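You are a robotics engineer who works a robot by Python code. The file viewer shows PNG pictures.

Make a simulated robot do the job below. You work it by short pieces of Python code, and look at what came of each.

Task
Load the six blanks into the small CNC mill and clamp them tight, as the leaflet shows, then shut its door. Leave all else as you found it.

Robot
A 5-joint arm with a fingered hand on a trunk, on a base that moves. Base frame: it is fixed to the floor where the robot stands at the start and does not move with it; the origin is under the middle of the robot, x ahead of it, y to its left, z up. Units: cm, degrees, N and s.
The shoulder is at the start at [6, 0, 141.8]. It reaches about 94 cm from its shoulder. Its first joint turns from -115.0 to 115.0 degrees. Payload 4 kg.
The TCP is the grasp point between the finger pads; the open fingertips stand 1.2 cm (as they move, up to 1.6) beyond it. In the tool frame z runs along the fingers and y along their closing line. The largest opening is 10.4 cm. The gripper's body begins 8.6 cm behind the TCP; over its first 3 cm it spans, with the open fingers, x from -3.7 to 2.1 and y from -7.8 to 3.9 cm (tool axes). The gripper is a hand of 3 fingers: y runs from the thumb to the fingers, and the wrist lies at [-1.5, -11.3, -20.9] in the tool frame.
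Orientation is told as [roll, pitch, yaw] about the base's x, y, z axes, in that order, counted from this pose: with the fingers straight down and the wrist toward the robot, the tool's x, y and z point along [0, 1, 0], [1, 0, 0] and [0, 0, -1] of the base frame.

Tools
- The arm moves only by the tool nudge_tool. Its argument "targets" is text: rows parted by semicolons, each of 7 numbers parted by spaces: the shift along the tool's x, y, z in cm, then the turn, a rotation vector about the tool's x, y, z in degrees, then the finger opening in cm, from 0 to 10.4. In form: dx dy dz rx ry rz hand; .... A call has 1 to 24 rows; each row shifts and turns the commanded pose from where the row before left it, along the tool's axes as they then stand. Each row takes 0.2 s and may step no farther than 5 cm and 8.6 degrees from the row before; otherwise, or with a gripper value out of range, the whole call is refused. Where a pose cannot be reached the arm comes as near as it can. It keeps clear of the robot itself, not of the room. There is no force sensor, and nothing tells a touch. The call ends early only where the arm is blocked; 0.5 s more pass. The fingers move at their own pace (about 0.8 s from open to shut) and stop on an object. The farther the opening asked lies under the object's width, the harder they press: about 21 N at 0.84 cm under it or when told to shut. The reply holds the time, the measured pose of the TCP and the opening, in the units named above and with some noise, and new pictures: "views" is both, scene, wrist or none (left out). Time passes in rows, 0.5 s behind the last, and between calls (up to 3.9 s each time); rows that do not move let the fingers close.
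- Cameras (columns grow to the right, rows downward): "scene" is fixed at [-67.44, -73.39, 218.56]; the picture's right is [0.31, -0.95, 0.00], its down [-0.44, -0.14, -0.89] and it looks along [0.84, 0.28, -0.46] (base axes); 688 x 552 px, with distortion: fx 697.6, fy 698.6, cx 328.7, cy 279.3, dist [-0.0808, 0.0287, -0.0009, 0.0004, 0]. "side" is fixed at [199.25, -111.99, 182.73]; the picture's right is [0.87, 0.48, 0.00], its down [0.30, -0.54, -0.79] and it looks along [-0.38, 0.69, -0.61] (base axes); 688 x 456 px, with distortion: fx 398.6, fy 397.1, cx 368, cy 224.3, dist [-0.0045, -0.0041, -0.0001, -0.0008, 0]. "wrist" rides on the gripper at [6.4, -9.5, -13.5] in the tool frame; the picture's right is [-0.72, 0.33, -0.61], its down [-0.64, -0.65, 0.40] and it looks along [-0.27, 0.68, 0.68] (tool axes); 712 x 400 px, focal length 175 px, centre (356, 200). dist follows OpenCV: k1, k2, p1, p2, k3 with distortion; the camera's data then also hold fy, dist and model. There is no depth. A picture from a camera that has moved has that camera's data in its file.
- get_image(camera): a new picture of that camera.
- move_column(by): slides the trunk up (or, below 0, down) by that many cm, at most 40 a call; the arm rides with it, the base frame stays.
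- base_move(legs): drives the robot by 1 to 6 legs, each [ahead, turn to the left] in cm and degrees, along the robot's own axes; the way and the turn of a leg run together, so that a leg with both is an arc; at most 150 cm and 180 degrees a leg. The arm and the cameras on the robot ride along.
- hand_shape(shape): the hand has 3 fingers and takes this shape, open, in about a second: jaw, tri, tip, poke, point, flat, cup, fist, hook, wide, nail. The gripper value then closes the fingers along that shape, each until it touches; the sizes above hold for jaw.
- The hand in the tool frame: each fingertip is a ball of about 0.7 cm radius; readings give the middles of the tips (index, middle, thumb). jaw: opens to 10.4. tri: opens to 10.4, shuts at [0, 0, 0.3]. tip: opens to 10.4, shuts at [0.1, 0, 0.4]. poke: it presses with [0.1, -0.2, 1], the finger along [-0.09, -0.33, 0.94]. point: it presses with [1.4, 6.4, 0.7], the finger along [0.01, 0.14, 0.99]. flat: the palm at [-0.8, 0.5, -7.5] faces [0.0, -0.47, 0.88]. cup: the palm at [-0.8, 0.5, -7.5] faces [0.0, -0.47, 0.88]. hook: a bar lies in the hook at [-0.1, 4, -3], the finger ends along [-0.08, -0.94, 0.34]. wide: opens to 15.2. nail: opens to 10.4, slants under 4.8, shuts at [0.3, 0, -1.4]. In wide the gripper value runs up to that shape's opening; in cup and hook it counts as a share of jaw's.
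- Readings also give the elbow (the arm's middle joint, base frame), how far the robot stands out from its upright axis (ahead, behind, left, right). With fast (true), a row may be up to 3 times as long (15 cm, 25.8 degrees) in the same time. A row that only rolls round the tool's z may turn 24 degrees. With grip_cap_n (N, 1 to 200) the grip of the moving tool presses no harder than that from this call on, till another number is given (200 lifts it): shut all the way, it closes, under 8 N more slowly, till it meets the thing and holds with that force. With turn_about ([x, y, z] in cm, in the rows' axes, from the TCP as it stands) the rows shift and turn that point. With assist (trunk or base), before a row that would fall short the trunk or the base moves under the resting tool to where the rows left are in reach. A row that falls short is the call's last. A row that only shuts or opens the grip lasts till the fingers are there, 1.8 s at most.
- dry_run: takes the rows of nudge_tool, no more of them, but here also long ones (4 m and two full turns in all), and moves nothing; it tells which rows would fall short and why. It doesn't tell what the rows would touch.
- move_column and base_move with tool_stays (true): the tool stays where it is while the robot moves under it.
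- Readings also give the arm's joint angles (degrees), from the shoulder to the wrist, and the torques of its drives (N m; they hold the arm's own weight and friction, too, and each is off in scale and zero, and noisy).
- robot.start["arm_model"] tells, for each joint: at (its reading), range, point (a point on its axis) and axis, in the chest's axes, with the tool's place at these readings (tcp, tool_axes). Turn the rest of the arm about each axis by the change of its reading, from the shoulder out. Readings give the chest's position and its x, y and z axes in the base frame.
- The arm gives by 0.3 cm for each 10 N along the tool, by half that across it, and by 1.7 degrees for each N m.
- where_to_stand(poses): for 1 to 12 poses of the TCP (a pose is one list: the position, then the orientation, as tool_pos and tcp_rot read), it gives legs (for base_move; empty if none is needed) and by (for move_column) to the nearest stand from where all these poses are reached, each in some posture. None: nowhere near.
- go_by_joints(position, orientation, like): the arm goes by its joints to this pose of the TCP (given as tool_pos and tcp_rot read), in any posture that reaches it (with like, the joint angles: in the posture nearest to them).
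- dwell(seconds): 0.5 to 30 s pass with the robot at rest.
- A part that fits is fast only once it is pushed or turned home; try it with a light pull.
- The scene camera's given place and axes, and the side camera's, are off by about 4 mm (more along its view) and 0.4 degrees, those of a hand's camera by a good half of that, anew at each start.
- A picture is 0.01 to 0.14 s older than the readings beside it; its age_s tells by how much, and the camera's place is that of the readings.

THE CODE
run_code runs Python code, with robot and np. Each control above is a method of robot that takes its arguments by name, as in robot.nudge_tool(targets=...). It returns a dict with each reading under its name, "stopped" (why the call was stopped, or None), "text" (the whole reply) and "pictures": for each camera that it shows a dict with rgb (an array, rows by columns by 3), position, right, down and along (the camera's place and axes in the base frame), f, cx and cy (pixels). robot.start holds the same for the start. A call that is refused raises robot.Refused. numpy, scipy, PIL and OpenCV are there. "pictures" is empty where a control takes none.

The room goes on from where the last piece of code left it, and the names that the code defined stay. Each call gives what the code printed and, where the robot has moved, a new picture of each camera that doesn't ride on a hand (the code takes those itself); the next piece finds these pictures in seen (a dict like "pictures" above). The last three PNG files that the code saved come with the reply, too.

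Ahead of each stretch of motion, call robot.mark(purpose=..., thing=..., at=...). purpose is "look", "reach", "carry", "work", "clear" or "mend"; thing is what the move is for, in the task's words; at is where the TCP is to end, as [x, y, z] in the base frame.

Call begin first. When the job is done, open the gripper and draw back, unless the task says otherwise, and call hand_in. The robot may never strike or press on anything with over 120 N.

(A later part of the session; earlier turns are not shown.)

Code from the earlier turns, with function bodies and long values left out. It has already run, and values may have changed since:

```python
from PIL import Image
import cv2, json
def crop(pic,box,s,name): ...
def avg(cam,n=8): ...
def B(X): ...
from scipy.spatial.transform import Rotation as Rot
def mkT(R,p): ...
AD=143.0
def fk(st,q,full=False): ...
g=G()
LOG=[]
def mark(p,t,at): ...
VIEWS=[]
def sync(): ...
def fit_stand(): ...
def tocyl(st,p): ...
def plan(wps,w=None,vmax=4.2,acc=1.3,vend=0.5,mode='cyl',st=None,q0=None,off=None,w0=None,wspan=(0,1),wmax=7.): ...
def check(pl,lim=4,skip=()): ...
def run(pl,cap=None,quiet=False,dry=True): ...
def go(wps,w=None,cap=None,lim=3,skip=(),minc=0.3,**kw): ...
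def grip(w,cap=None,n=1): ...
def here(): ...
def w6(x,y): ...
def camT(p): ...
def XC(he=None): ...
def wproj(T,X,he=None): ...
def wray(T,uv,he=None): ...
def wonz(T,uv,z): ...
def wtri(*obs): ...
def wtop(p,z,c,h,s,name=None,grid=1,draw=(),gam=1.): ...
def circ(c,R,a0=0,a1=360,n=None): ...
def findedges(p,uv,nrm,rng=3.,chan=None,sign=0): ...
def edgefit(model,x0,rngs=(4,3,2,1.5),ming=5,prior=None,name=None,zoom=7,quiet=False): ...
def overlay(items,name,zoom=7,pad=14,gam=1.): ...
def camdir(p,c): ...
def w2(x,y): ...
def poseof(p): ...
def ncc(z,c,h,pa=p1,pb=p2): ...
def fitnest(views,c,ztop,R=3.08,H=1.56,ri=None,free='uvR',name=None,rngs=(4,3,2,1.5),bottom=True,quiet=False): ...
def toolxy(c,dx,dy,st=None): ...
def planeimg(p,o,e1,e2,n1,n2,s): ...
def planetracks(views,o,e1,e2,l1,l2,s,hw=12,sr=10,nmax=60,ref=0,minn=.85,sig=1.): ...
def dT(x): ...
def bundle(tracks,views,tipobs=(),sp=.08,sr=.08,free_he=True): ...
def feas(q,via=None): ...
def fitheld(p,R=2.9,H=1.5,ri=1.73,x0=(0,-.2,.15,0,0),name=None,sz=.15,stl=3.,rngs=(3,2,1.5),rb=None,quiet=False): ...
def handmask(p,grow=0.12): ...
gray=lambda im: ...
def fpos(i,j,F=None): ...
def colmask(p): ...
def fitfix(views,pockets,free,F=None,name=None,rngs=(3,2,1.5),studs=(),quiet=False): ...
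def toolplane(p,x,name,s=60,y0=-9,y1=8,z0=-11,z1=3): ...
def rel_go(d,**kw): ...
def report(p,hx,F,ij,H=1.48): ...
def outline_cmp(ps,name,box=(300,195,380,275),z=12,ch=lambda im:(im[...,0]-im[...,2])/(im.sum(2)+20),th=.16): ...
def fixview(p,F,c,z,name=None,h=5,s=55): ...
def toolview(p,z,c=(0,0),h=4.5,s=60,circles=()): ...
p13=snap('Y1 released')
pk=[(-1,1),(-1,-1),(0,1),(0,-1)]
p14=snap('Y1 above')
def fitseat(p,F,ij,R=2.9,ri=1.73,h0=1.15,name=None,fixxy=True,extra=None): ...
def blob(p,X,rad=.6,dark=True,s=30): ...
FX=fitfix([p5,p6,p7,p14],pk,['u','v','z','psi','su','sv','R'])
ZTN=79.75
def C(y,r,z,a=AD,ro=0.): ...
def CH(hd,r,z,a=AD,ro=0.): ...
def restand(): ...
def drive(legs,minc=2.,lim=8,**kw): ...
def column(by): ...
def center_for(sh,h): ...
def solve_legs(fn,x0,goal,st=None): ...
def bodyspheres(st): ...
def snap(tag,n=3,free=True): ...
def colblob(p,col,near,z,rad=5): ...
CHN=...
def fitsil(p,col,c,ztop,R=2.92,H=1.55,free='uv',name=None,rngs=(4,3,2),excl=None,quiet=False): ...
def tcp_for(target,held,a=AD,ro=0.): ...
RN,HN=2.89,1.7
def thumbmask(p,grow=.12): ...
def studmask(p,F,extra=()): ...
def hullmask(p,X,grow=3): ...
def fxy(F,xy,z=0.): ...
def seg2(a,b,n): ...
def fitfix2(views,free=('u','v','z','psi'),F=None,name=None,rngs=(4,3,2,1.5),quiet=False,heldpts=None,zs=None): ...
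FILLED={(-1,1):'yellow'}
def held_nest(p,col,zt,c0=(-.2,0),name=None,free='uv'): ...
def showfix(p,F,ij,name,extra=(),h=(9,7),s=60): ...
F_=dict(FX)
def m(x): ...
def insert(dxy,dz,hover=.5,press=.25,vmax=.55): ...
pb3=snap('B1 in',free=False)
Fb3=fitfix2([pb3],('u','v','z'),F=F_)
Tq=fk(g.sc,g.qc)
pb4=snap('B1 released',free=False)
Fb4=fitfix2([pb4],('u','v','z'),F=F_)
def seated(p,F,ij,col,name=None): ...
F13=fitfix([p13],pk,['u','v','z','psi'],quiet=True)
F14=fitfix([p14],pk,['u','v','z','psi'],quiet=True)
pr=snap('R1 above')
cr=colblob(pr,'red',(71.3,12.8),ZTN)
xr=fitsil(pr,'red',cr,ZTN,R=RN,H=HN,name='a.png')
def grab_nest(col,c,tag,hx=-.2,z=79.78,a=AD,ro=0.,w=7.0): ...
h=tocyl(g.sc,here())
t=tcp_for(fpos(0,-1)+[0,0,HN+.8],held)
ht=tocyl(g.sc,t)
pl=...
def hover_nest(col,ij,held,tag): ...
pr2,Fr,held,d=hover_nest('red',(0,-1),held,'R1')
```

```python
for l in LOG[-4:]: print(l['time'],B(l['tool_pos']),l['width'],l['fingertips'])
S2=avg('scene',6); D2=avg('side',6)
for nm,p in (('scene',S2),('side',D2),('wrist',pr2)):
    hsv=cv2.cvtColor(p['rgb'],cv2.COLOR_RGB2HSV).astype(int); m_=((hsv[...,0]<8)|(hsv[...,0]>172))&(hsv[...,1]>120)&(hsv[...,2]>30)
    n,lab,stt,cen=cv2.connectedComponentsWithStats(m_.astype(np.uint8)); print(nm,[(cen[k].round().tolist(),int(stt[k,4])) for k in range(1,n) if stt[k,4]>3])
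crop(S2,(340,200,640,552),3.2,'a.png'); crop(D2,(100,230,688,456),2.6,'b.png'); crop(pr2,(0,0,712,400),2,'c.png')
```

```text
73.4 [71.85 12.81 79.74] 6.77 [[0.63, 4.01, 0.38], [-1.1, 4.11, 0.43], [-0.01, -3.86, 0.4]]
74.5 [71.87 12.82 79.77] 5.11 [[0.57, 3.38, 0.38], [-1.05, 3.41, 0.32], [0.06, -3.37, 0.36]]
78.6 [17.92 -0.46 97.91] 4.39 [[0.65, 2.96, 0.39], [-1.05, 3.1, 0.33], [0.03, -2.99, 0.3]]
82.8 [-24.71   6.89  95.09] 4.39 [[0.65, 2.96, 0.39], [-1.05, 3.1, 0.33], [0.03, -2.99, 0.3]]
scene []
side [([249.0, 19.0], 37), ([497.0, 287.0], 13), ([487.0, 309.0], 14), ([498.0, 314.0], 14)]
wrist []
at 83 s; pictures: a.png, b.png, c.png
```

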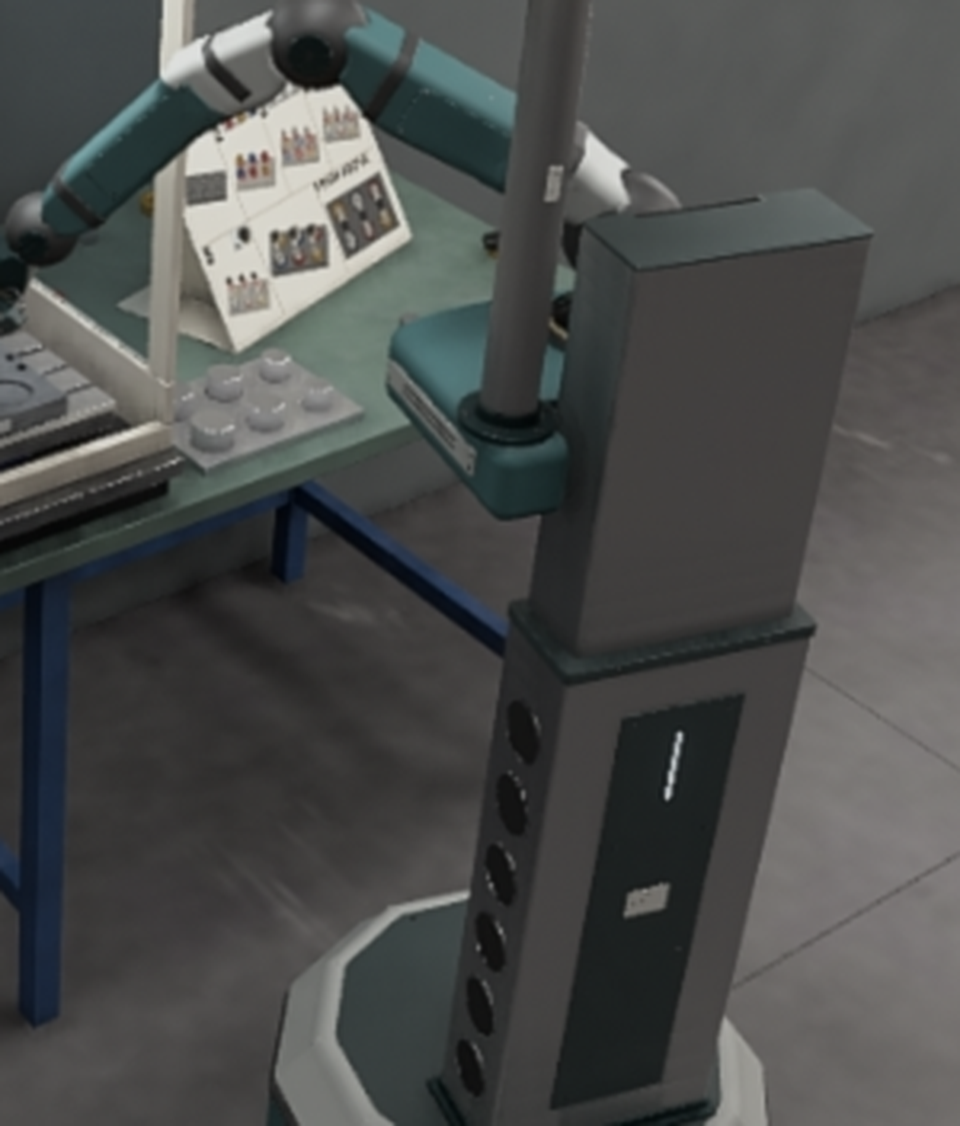

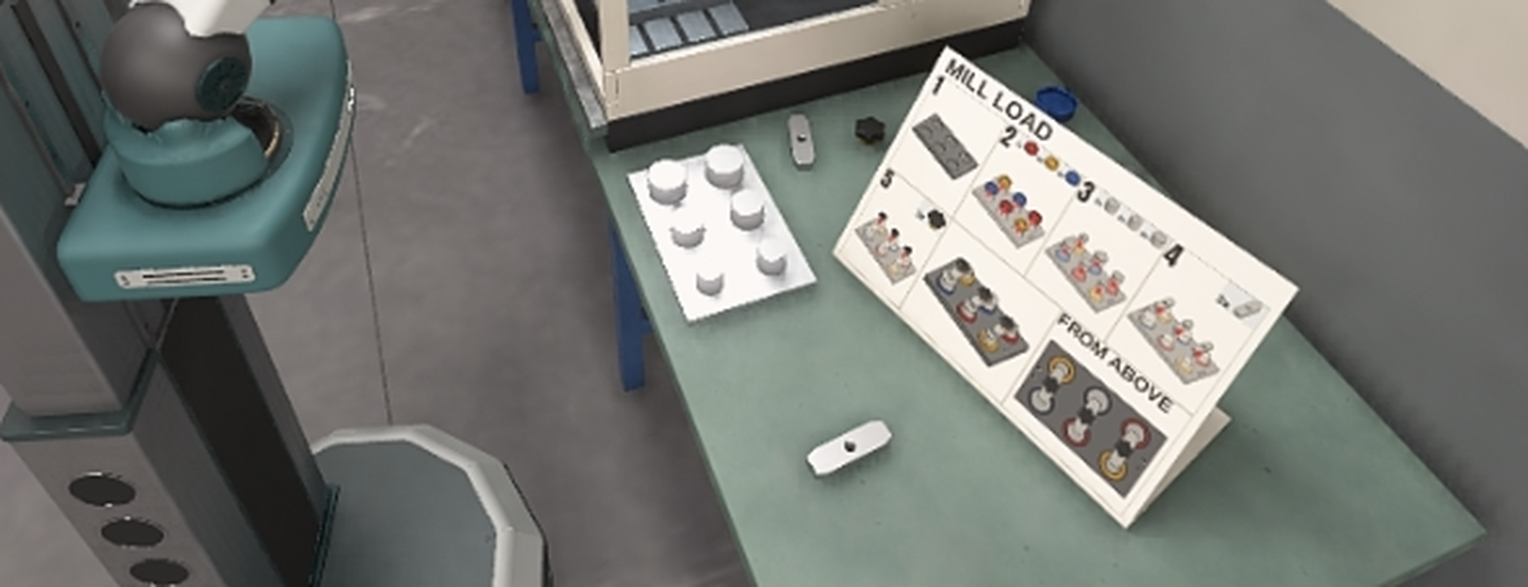

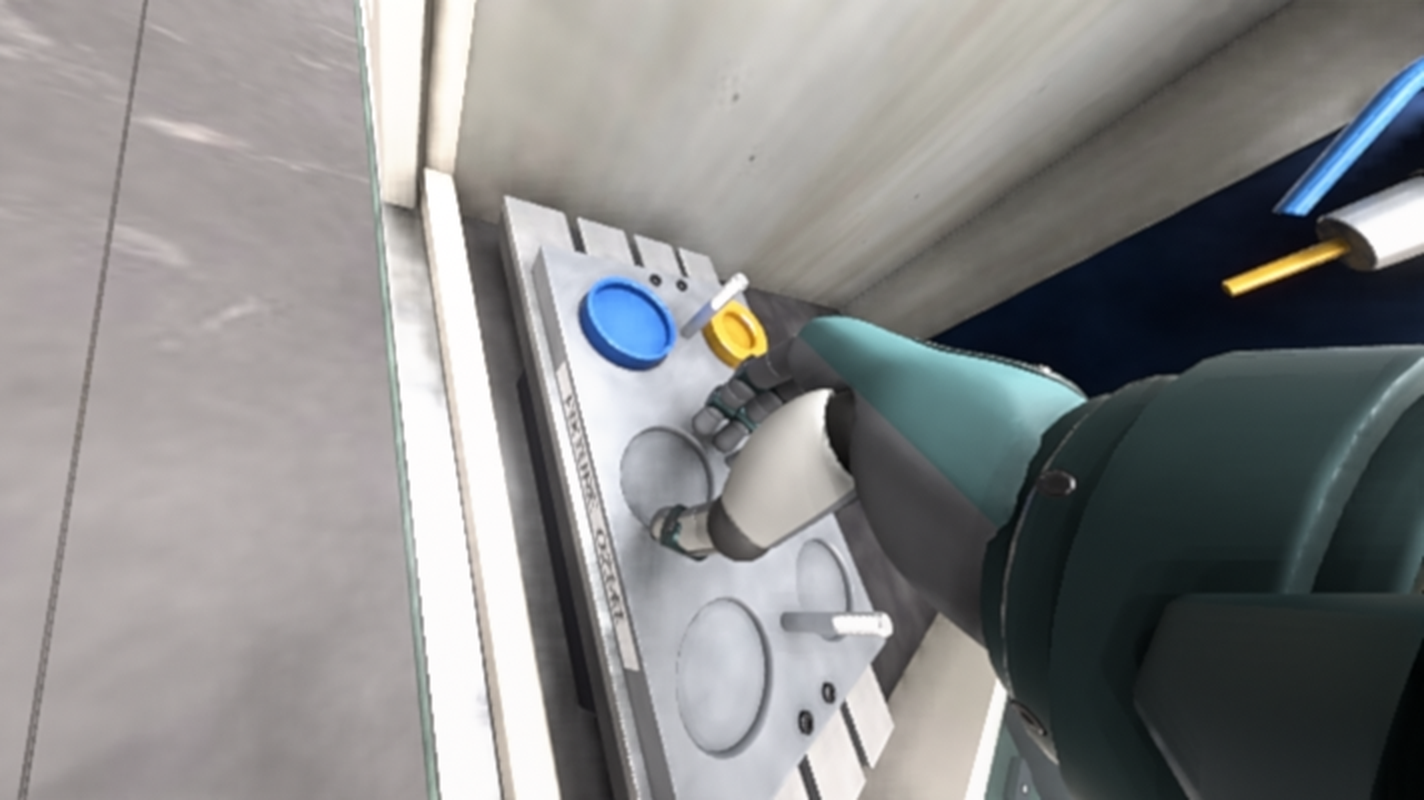

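```python
mark('mend','red nest',[71.5,12.5,79.6])
g.off=np.array([-.05,.1,-.1]); h=tocyl(g.sc,here())
pl=plan([C(h[0],h[1]-.5,97.5),C(h[0]-.3,h[1]-7,101),CH(131,47,101.5),CH(118,38.5,100),CH(88,43,98),CH(58,55,96)],w=8.0,wspan=(.3,.8)); print(len(pl['ws']),check(pl,6,('bench','plate')))
run(pl)
p=snap('search'); crop(p,(0,0,712,400),2,'a.png')
```

```text
25 {'post': (3.7, 'palm', 7), 'rwall': (4.5, 'fing', 9)}
rows 25 t 89.0 tcp [51.33  4.27 96.  ] err [ 0.15 -0.11 -0.1 ] dq [ 0.02 -0.14 -0.19  0.34  0.  ] zs 123.97 w 8.0 tau [ -0.15 -12.01  -4.31  -0.79  -0.03]
snap 24 search tcp [51.22  4.47 96.01] off [ 0.04  0.09 -0.09] (z pic 95.98 read 96.00 cmd 96.10) tilt [-0.1  -0.13] yhead 56.4
at 89 s; pictures: scene, side, a.png
```

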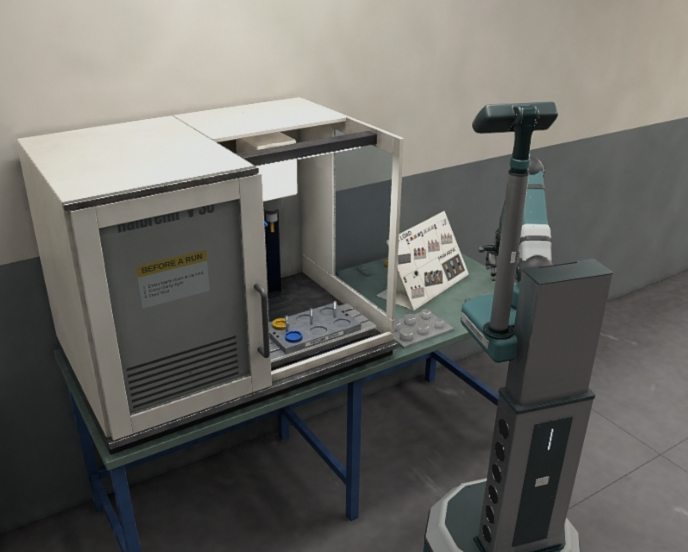

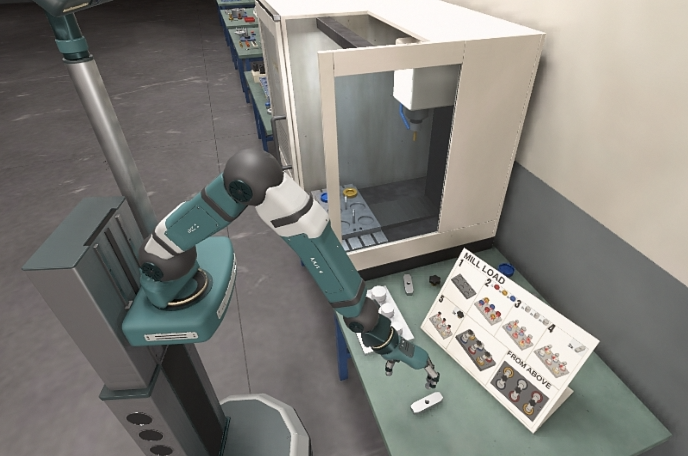

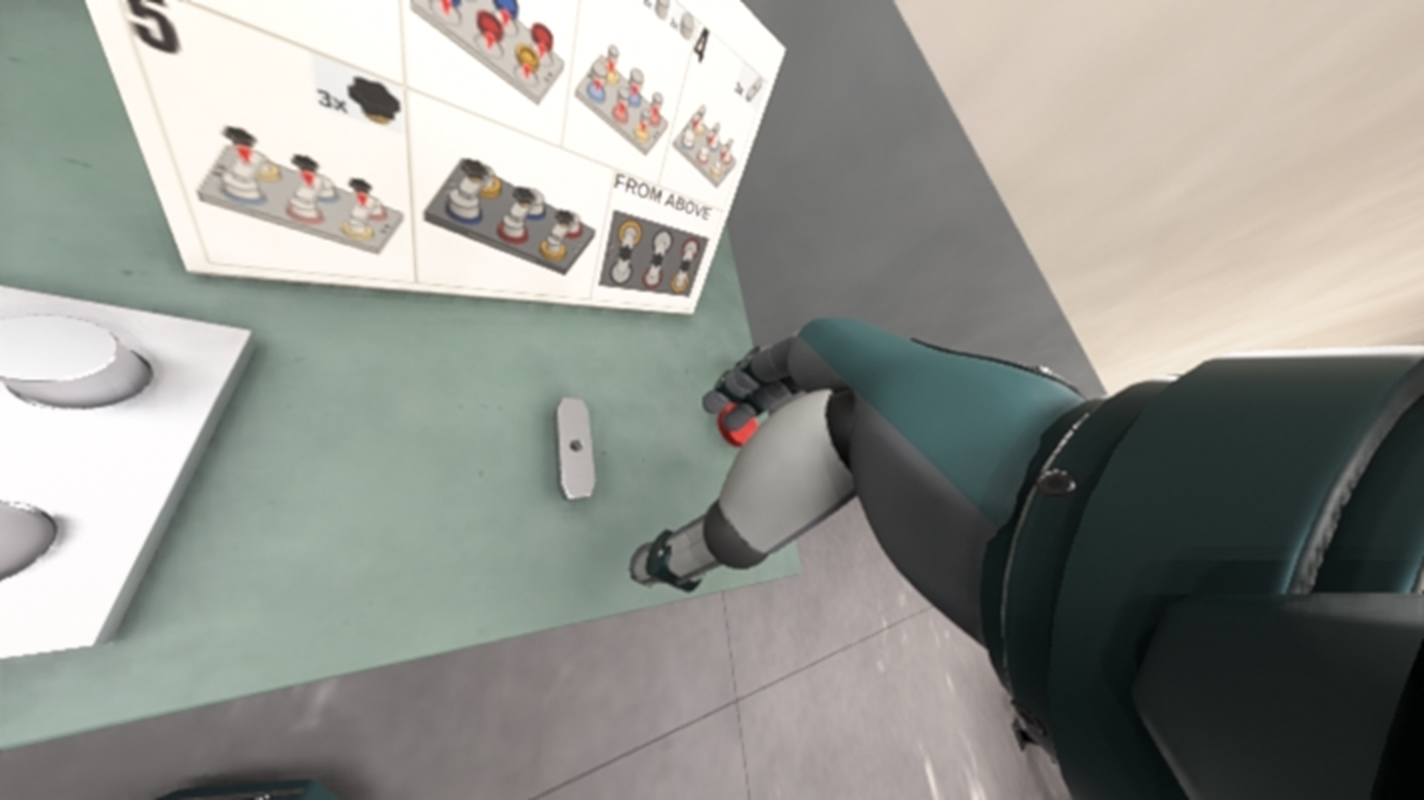

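```python
go([(66,9.5,88),(71.6,12.7,84)],w=8.0)
pr=snap('R1 above 2'); cr=colblob(pr,'red',(71.6,12.7),ZTN); xr=fitsil(pr,'red',cr,ZTN,R=RN,H=HN,name='a.png')
def grab_nest(col,c,tag,hx=-.2,z=79.52,a=AD,ro=0.,w=7.0,lift=2.5):
    t=tcp_for([c[0],c[1],z],(hx,-.1,0),a,ro)
    go([(*(t+[0,0,2]),a,ro),(*t,a,ro)],w=w,skip=('bench',),vmax=2.2,wspan=(.5,1))
    grip(3.5,cap=18); p=snap(tag+' held'); zt=p['T'][2,3]-ZTN
    h=held_nest(p,col,zt,name='c.png'); print('held',h,'by tips y',(g.tips[:2,1].mean()+.08+g.tips[2,1])/2)
    assert 4.6<g.w<5.5
    return p,h
prh,held=grab_nest('red',xr,'R1')
rel_go([0,0,3],vmax=1.2); p=snap('R1 lifted'); print(g.tips.tolist(),held_nest(p,'red',held[2],held[:2]))
Image.fromarray(np.hstack([toolview(q,held[2],held[:2],circles=[(*held[:2],2.9)]) for q in (prh,p)])).save('b.png')
```

```text
rows 10 t 91.5 tcp [71.63 12.57 84.14] err [ 0.07 -0.04  0.05] dq [-0.03 -0.01 -0.43  0.64 -0.3 ] zs 123.97 w 8.0 tau [  0.03 -16.03  -6.79  -0.64  -0.02]
snap 25 R1 above 2 tcp [71.62 12.66 84.09] off [ 0.06  0.05 -0.01] (z pic 84.11 read 84.14 cmd 84.09) tilt [-0.05 -0.33] yhead 46.9
fit [71.97 16.32] sd [0.02 0.02] n [33, 24] med 0.52
rows 5 t 93.0 tcp [71.92 16.45 79.42] err [ 0.1  -0.02 -0.11] dq [ 0.    1.02 -2.02  0.9   0.3 ] zs 123.96 w 7.04 tau [ -0.61 -18.26  -7.25  -0.88   0.04]
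grip w 5.01 tips [[0.57, 3.16, 0.33], [-1.17, 3.23, 0.43], [0.0, -3.42, 0.3]] tcp [71.95 16.48 79.47] err [ 0.13  0.01 -0.06] tau [ -0.37 -16.44  -8.16  -0.8   -0.01] None
snap 26 R1 held tcp [71.9  16.53 79.48] off [ 0.08  0.05 -0.05] (z pic 79.49 read 79.47 cmd 79.53) tilt [-0.15  0.04] yhead 48.3
held [-0.36 -0.04 -0.27] by tips y -0.07249999999999979
rows 3 t 95.2 tcp [71.82 16.48 82.52] err [-0.    0.01 -0.01] dq [ 0.   -0.14  0.13 -0.08  0.3 ] zs 123.97 w 4.85 tau [ -0.46 -17.42  -8.06  -0.79   0.02]
snap 27 R1 lifted tcp [71.83 16.49 82.49] off [ 0.01  0.02 -0.04] (z pic 82.49 read 82.52 cmd 82.53) tilt [-0.11  0.07] yhead 48.4
[[0.61, 3.1, 0.43], [-1.17, 3.23, 0.43], [0.04, -3.47, 0.25]] [-0.28 -0.1  -0.27]
at 95 s; pictures: scene, side, a.png, c.png, b.png
```

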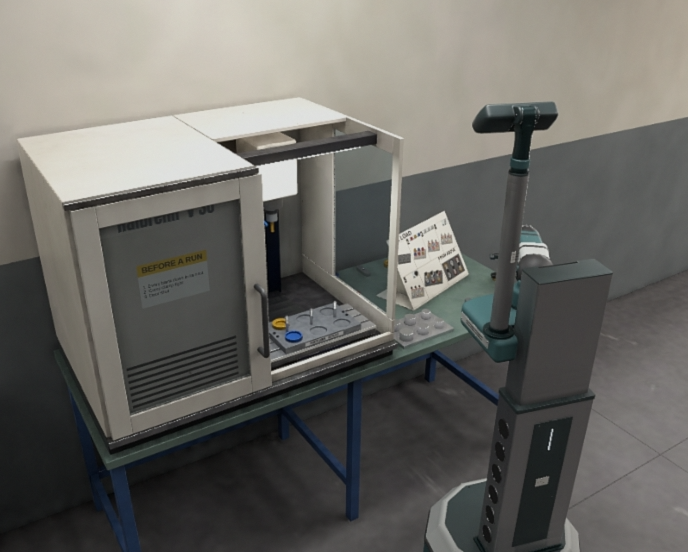

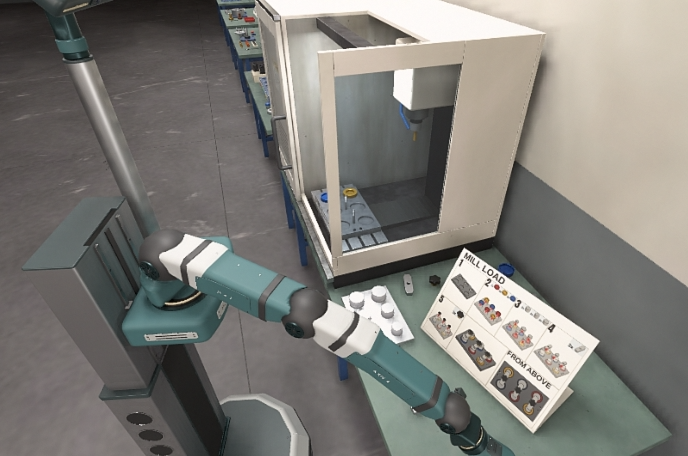

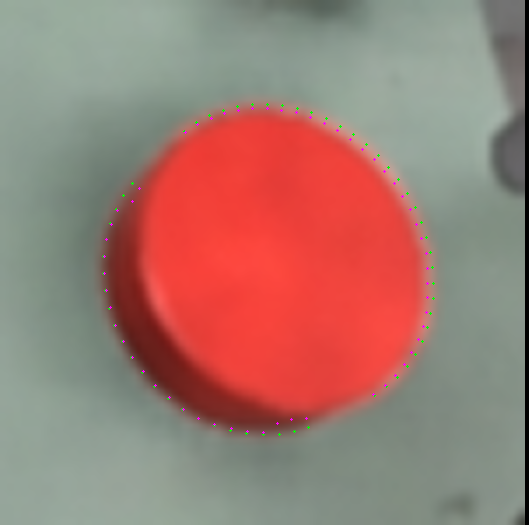

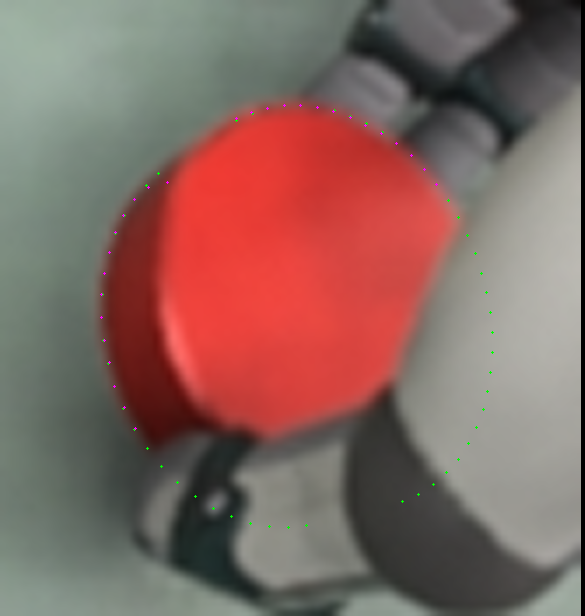

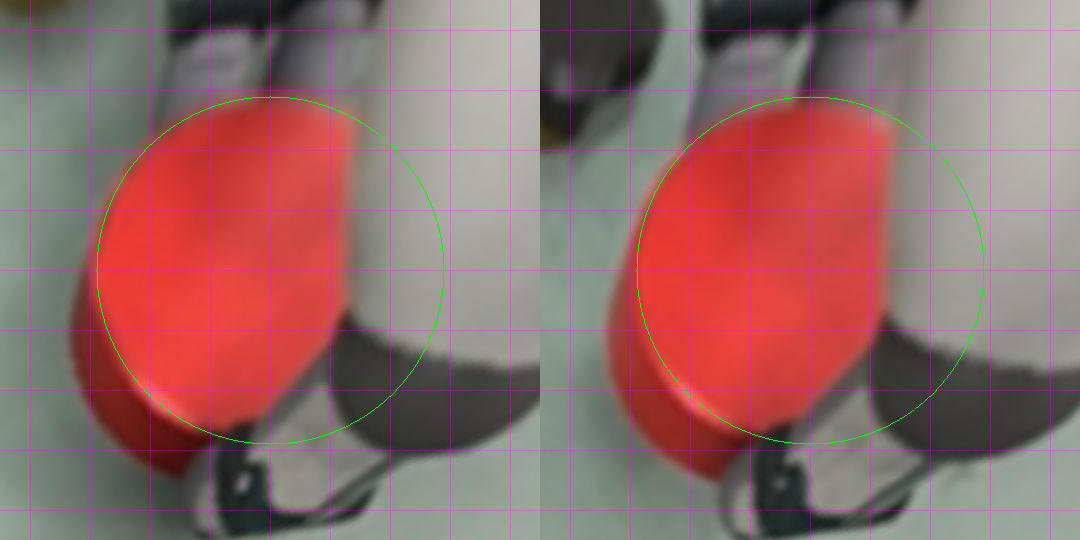

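```python
def tiltpose(phi):
    a=np.degrees(np.arccos(-.7986*np.cos(np.radians(phi)))); return a,float(np.degrees(np.arcsin(np.clip(np.sin(np.radians(phi))/np.sin(np.radians(a)),-1,1))))
mark('mend','red nest',[66,18,81.5])
h0=here(); wp=[(*(h0+(np.array([66,18,82.6])-h0)*s+[0,0,3*np.sin(np.pi*s)]),*tiltpose(76*s)) for s in np.linspace(0,1,7)[1:]]
pl=plan(wp,mode='lin',wmax=6); print(len(pl['ws']),check(pl,6),pl['qs'][-1]); Tq=fk(g.sc,pl['qs'][-1]); print(Tq[:3,:3].T)
run(pl); p=snap('flip 1'); print(g.tips.tolist())
crop(p,(200,100,520,400),3.5,'a.png'); D2=avg('side',4); crop(D2,(400,370,540,456),9,'b.png')
```

```text
20 {'bench': (2.4, 'roll', 19)} [ 23.86  95.27  60.92 -55.05  81.47]
[[ 0.01  0.24  0.97]
 [ 1.   -0.02  0.  ]
 [ 0.02  0.97 -0.24]]
rows 20 t 99.5 tcp [66.07 18.13 82.65] err [0.08 0.14 0.01] dq [-0.06  0.03 -0.22  0.05  0.23] zs 123.97 w 4.81 tau [ -0.71 -15.53  -5.66  -1.5    0.01]
snap 28 flip 1 tcp [65.96 18.1  82.63] off [-0.04  0.11 -0.01] (z pic 82.64 read 82.65 cmd 82.64) tilt [ 0.99 55.64] yhead -1.0
[[0.61, 3.1, 0.43], [-1.17, 3.23, 0.43], [0.04, -3.47, 0.25]]
at 99 s; pictures: scene, side, a.png, b.png
```

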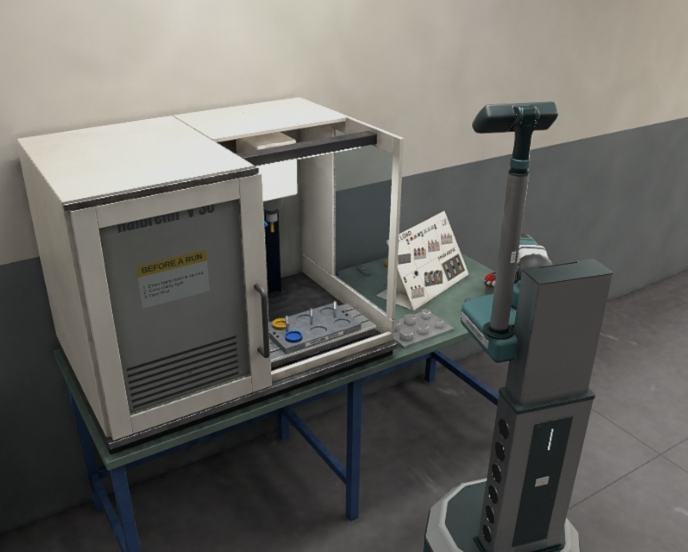

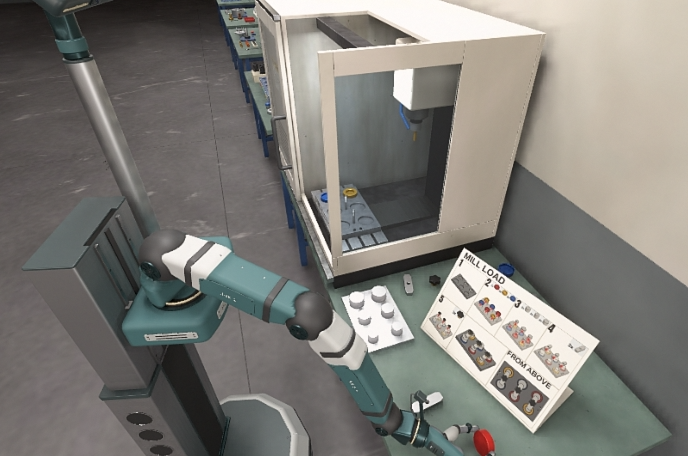

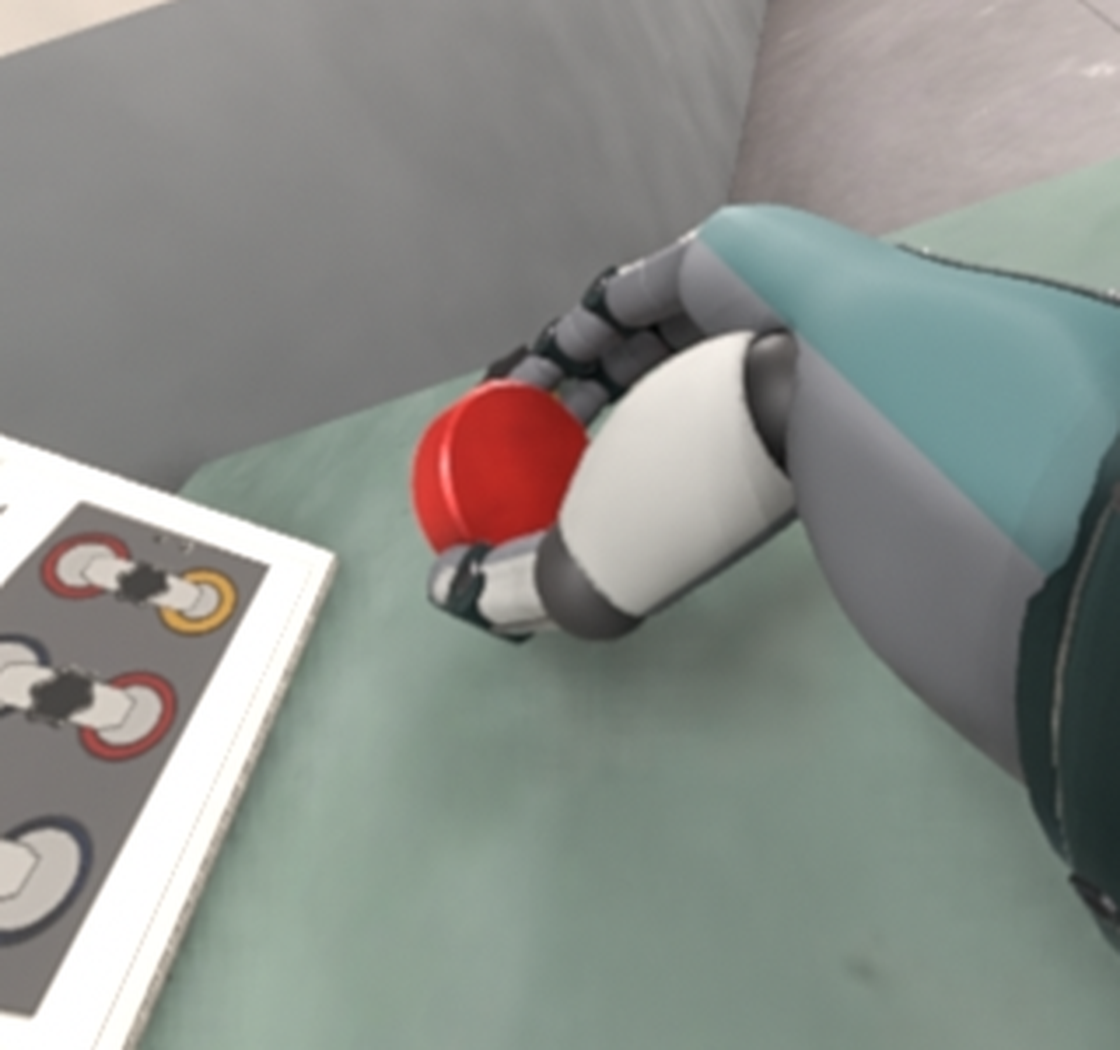

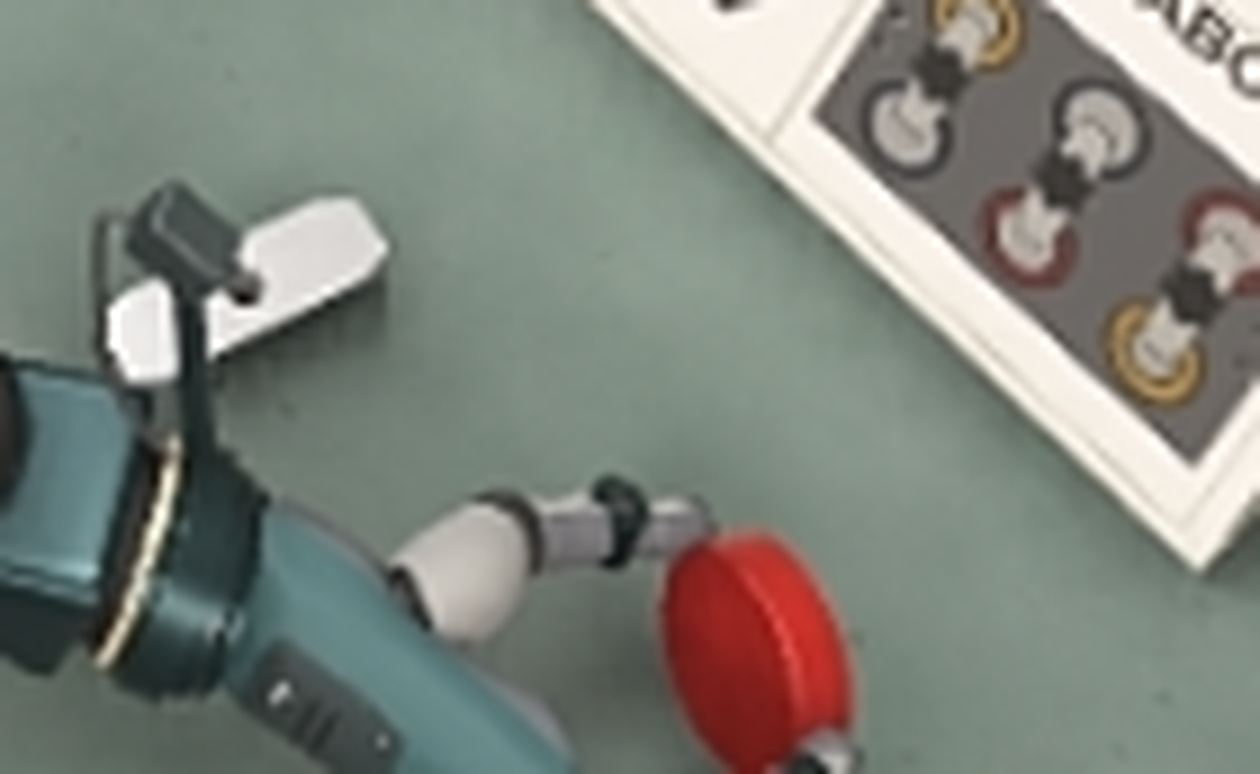

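```python
a76,r76=tiltpose(76); h0=here()
go([(h0[0],h0[1],81.15,a76,r76)],mode='lin',vmax=.5,vend=.3,skip=('bench',))
print(g.tips.tolist())
h0=here()
go([(h0[0],h0[1]-1.5,81.1,a76,r76)],mode='lin',vmax=.35,vend=.3,skip=('bench',),cap=7)
p=snap('flip 2',free=False); print(g.tips.tolist())
crop(p,(280,160,420,300),7,'a.png'); D2=avg('side',4); crop(D2,(400,370,540,456),9,'b.png')
```

```text
rows 3 t 100.4 tcp [66.13 18.14 81.26] err [0.13 0.16 0.1 ] dq [-0.06 -0.02 -0.43  0.01  0.23] zs 123.98 w 4.81 tau [ -1.2  -13.06  -3.35  -0.5   -0.17]
[[0.61, 3.1, 0.43], [-1.17, 3.23, 0.43], [0.04, -3.47, 0.25]]
rows 5 t 101.7 tcp [65.87 16.61 81.14] err [-0.12  0.13  0.03] dq [-0.1   0.04 -0.35  0.07  0.13] zs 123.97 w 5.07 tau [  0.   -12.69  -2.48  -0.1   -0.18]
snap 29 flip 2 tcp [65.93 16.61 81.18] off [-0.06  0.12  0.07] (z pic 81.18 read 81.14 cmd 81.11) tilt [ 1.72 55.65] yhead -1.7
[[0.54, 3.11, 0.43], [-1.02, 3.13, 0.34], [0.18, -3.6, 0.29]]
at 102 s; pictures: scene, side, a.png, b.png
```

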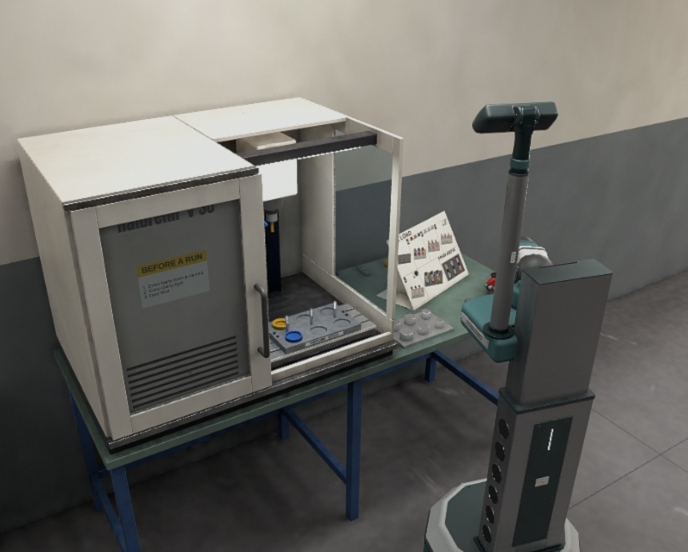

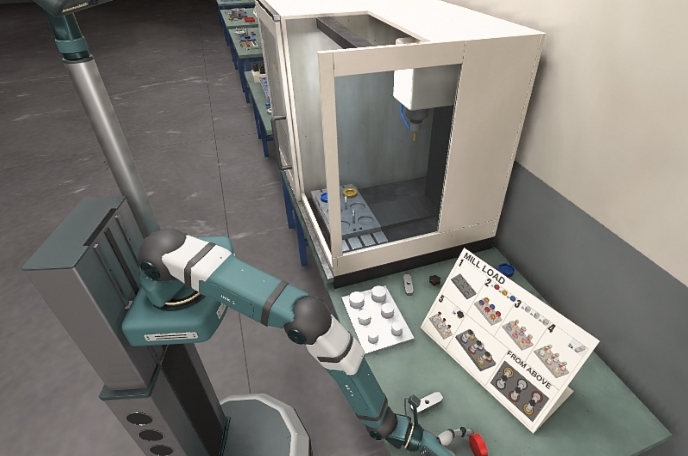

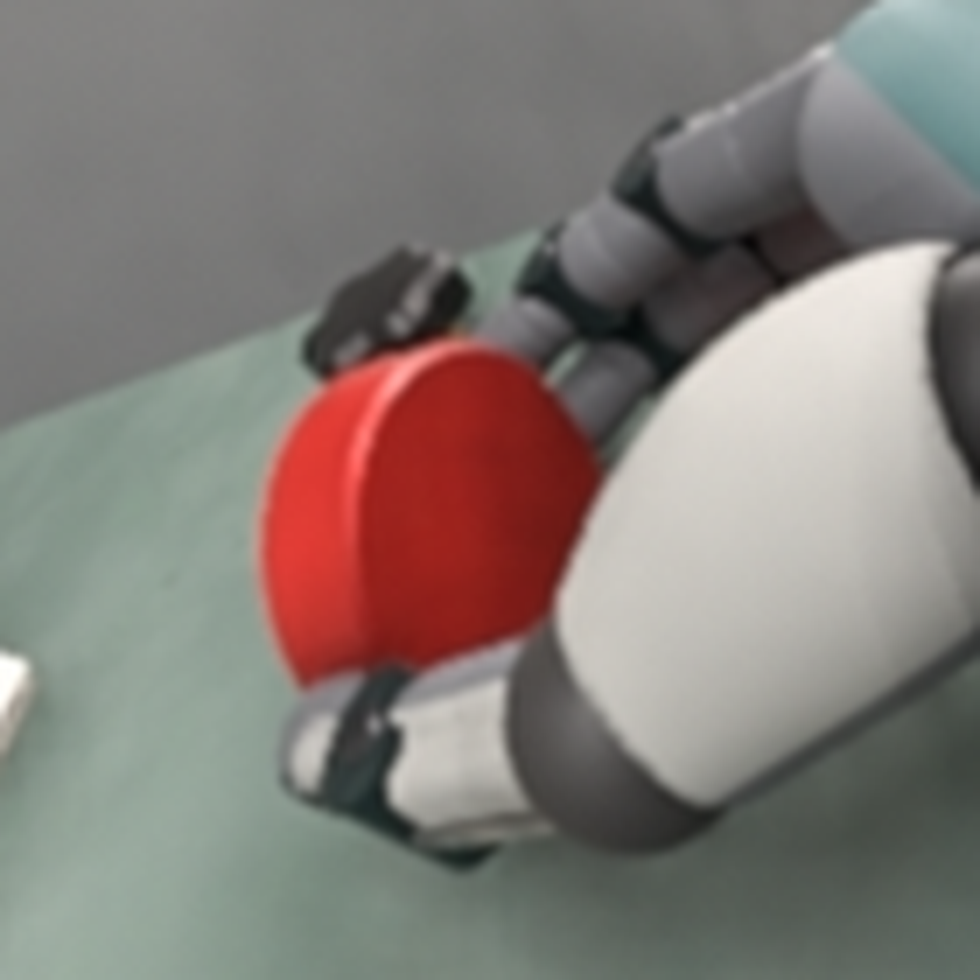

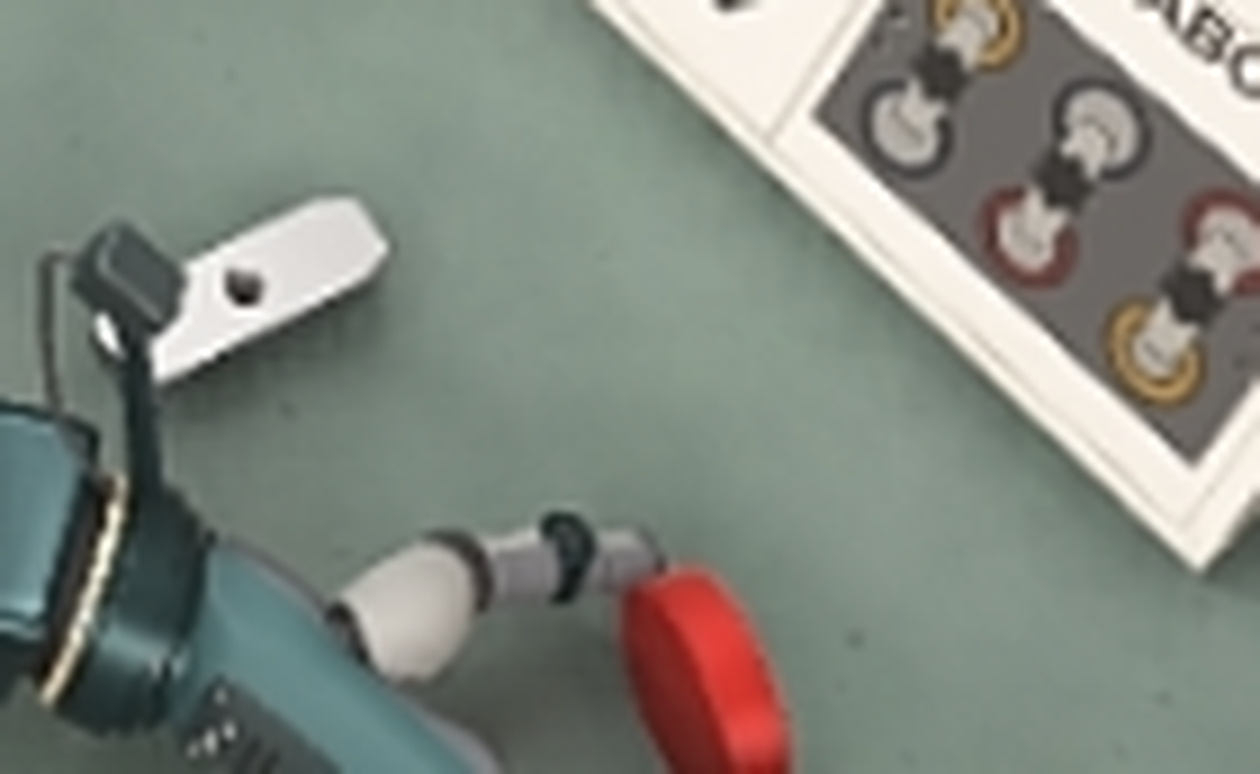

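```python
def fittilt(p,x0,name):
    p['mask']=thumbmask(p)
    def m(x):
        Tm=p['T']@mkT(Rot.from_rotvec([x[4],x[3],0],degrees=True).as_matrix(),x[:3]); tf=lambda X:X@Tm[:3,:3].T+Tm[:3,3]; o=dict(chan=CHN['red'],sign=0,ming=3)
        return [(p,tf(circ([0,0,-.85],2.86,25,215)),o),(p,tf(circ([0,0,-.85],2.83,-110,10)),dict(ming=8)),(p,tf(circ([0,0,.8],2.89,-120,10)),o)]
    return edgefit(m,x0,rngs=(5,4,3,2),name=name,zoom=9,prior=lambda x:np.array([(x[1]+.2)/.15,(x[0]+.2)/.2,x[4]/3])*.4)
x=fittilt(VIEWS[28],[-.3,-.1,.55,0,0],'b.png'); x=fittilt(p,[-.2,-.2,.55,12,0],'a.png')
```

```text
fit [-0.18 -0.27  0.32  2.89  2.46] sd [0.03 0.1  0.14 0.87 0.81] n [14, 14, 13] med 0.11
fit [-0.04 -0.21  0.71 18.33  0.14] sd [0.03 0.11 0.14 1.06 0.83] n [14, 12, 14] med 0.16
at 102 s; pictures: b.png, a.png
```

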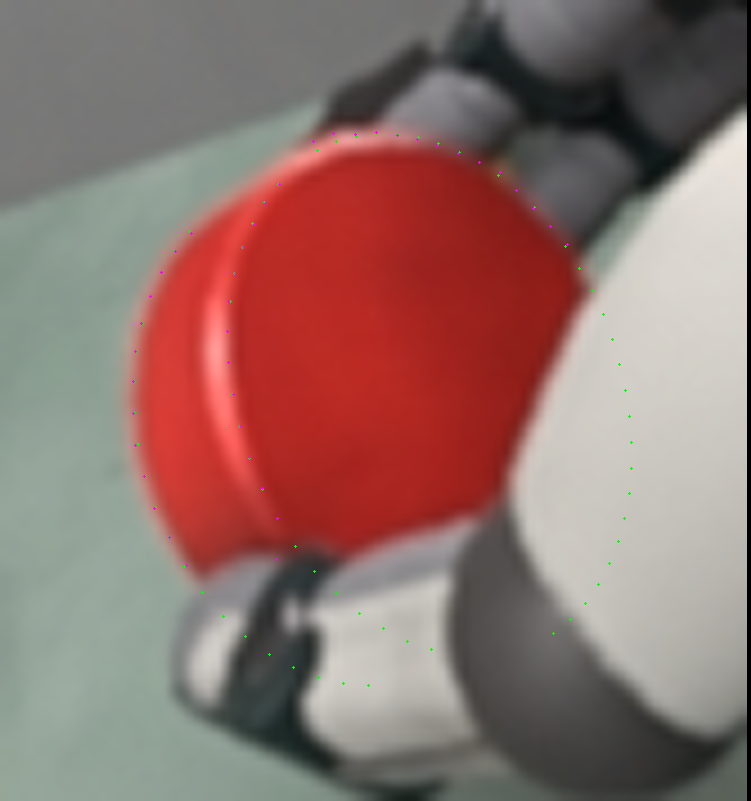

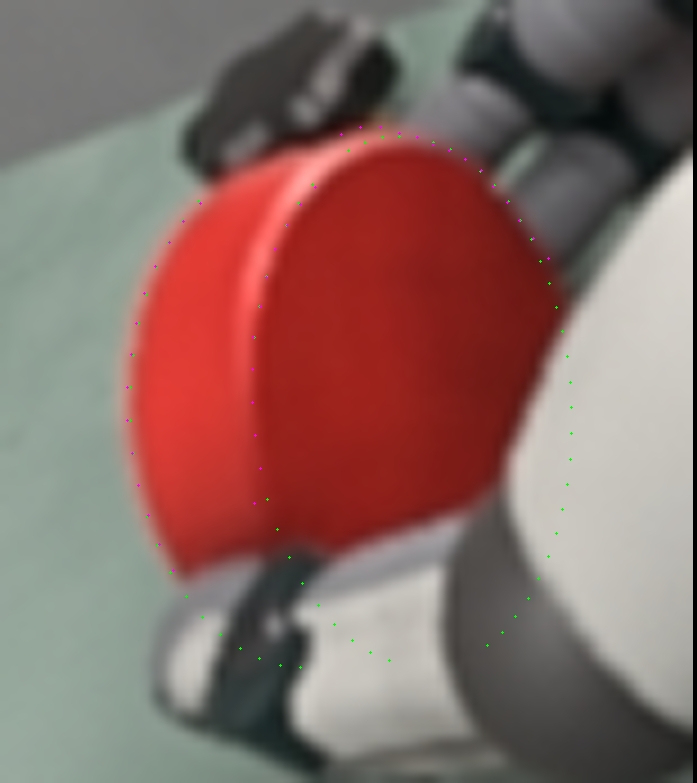

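```python
cdisc=(p['T']@[-.1,-.2,.6,1])[:3]; print(cdisc)
grip(8.0)
h0=here(); g.off=np.array([0,.1,-.03])
tt=tcp_for([cdisc[0],cdisc[1]+2.4,87],(-1.1,4.7,.4)); print(tt)
wp=[(h0[0],h0[1]-.5,85.5,a76,r76)]+[(*(np.array([h0[0],h0[1]-.5,87])*(1-s)+tt*s+[0,0,1.5*np.sin(np.pi*s)]),*tiltpose(76*(1-s))) for s in np.linspace(0,1,6)[1:]]
go(wp,mode='lin',wmax=7,skip=('bench',))
p=snap('flip 3'); crop(p,(0,0,712,400),2,'a.png'); wtop(p,83.8,cdisc,7,60,'b.png');
```

```text
[65.75 17.17 80.94]
grip w 8.34 tips [[0.6, 4.72, 0.41], [-1.08, 4.67, 0.45], [0.03, -4.95, 0.21]] tcp [66.15 16.6  81.15] err [0.16 0.12 0.04] tau [ -0.42 -14.89  -4.69  -1.19  -0.05] None
[62.11 16.39 87.4 ]
rows 19 t 106.9 tcp [62.15 16.28 87.39] err [ 0.03 -0.02 -0.04] dq [ 0.    0.08 -0.39  0.31  0.2 ] zs 123.97 w 8.27 tau [ -0.5  -15.57  -6.61  -0.65   0.  ]
snap 30 flip 3 tcp [62.04 16.4  87.38] off [-0.07  0.11 -0.05] (z pic 87.39 read 87.39 cmd 87.43) tilt [-0.23  0.  ] yhead 54.3
at 107 s; pictures: scene, side, a.png, b.png
```

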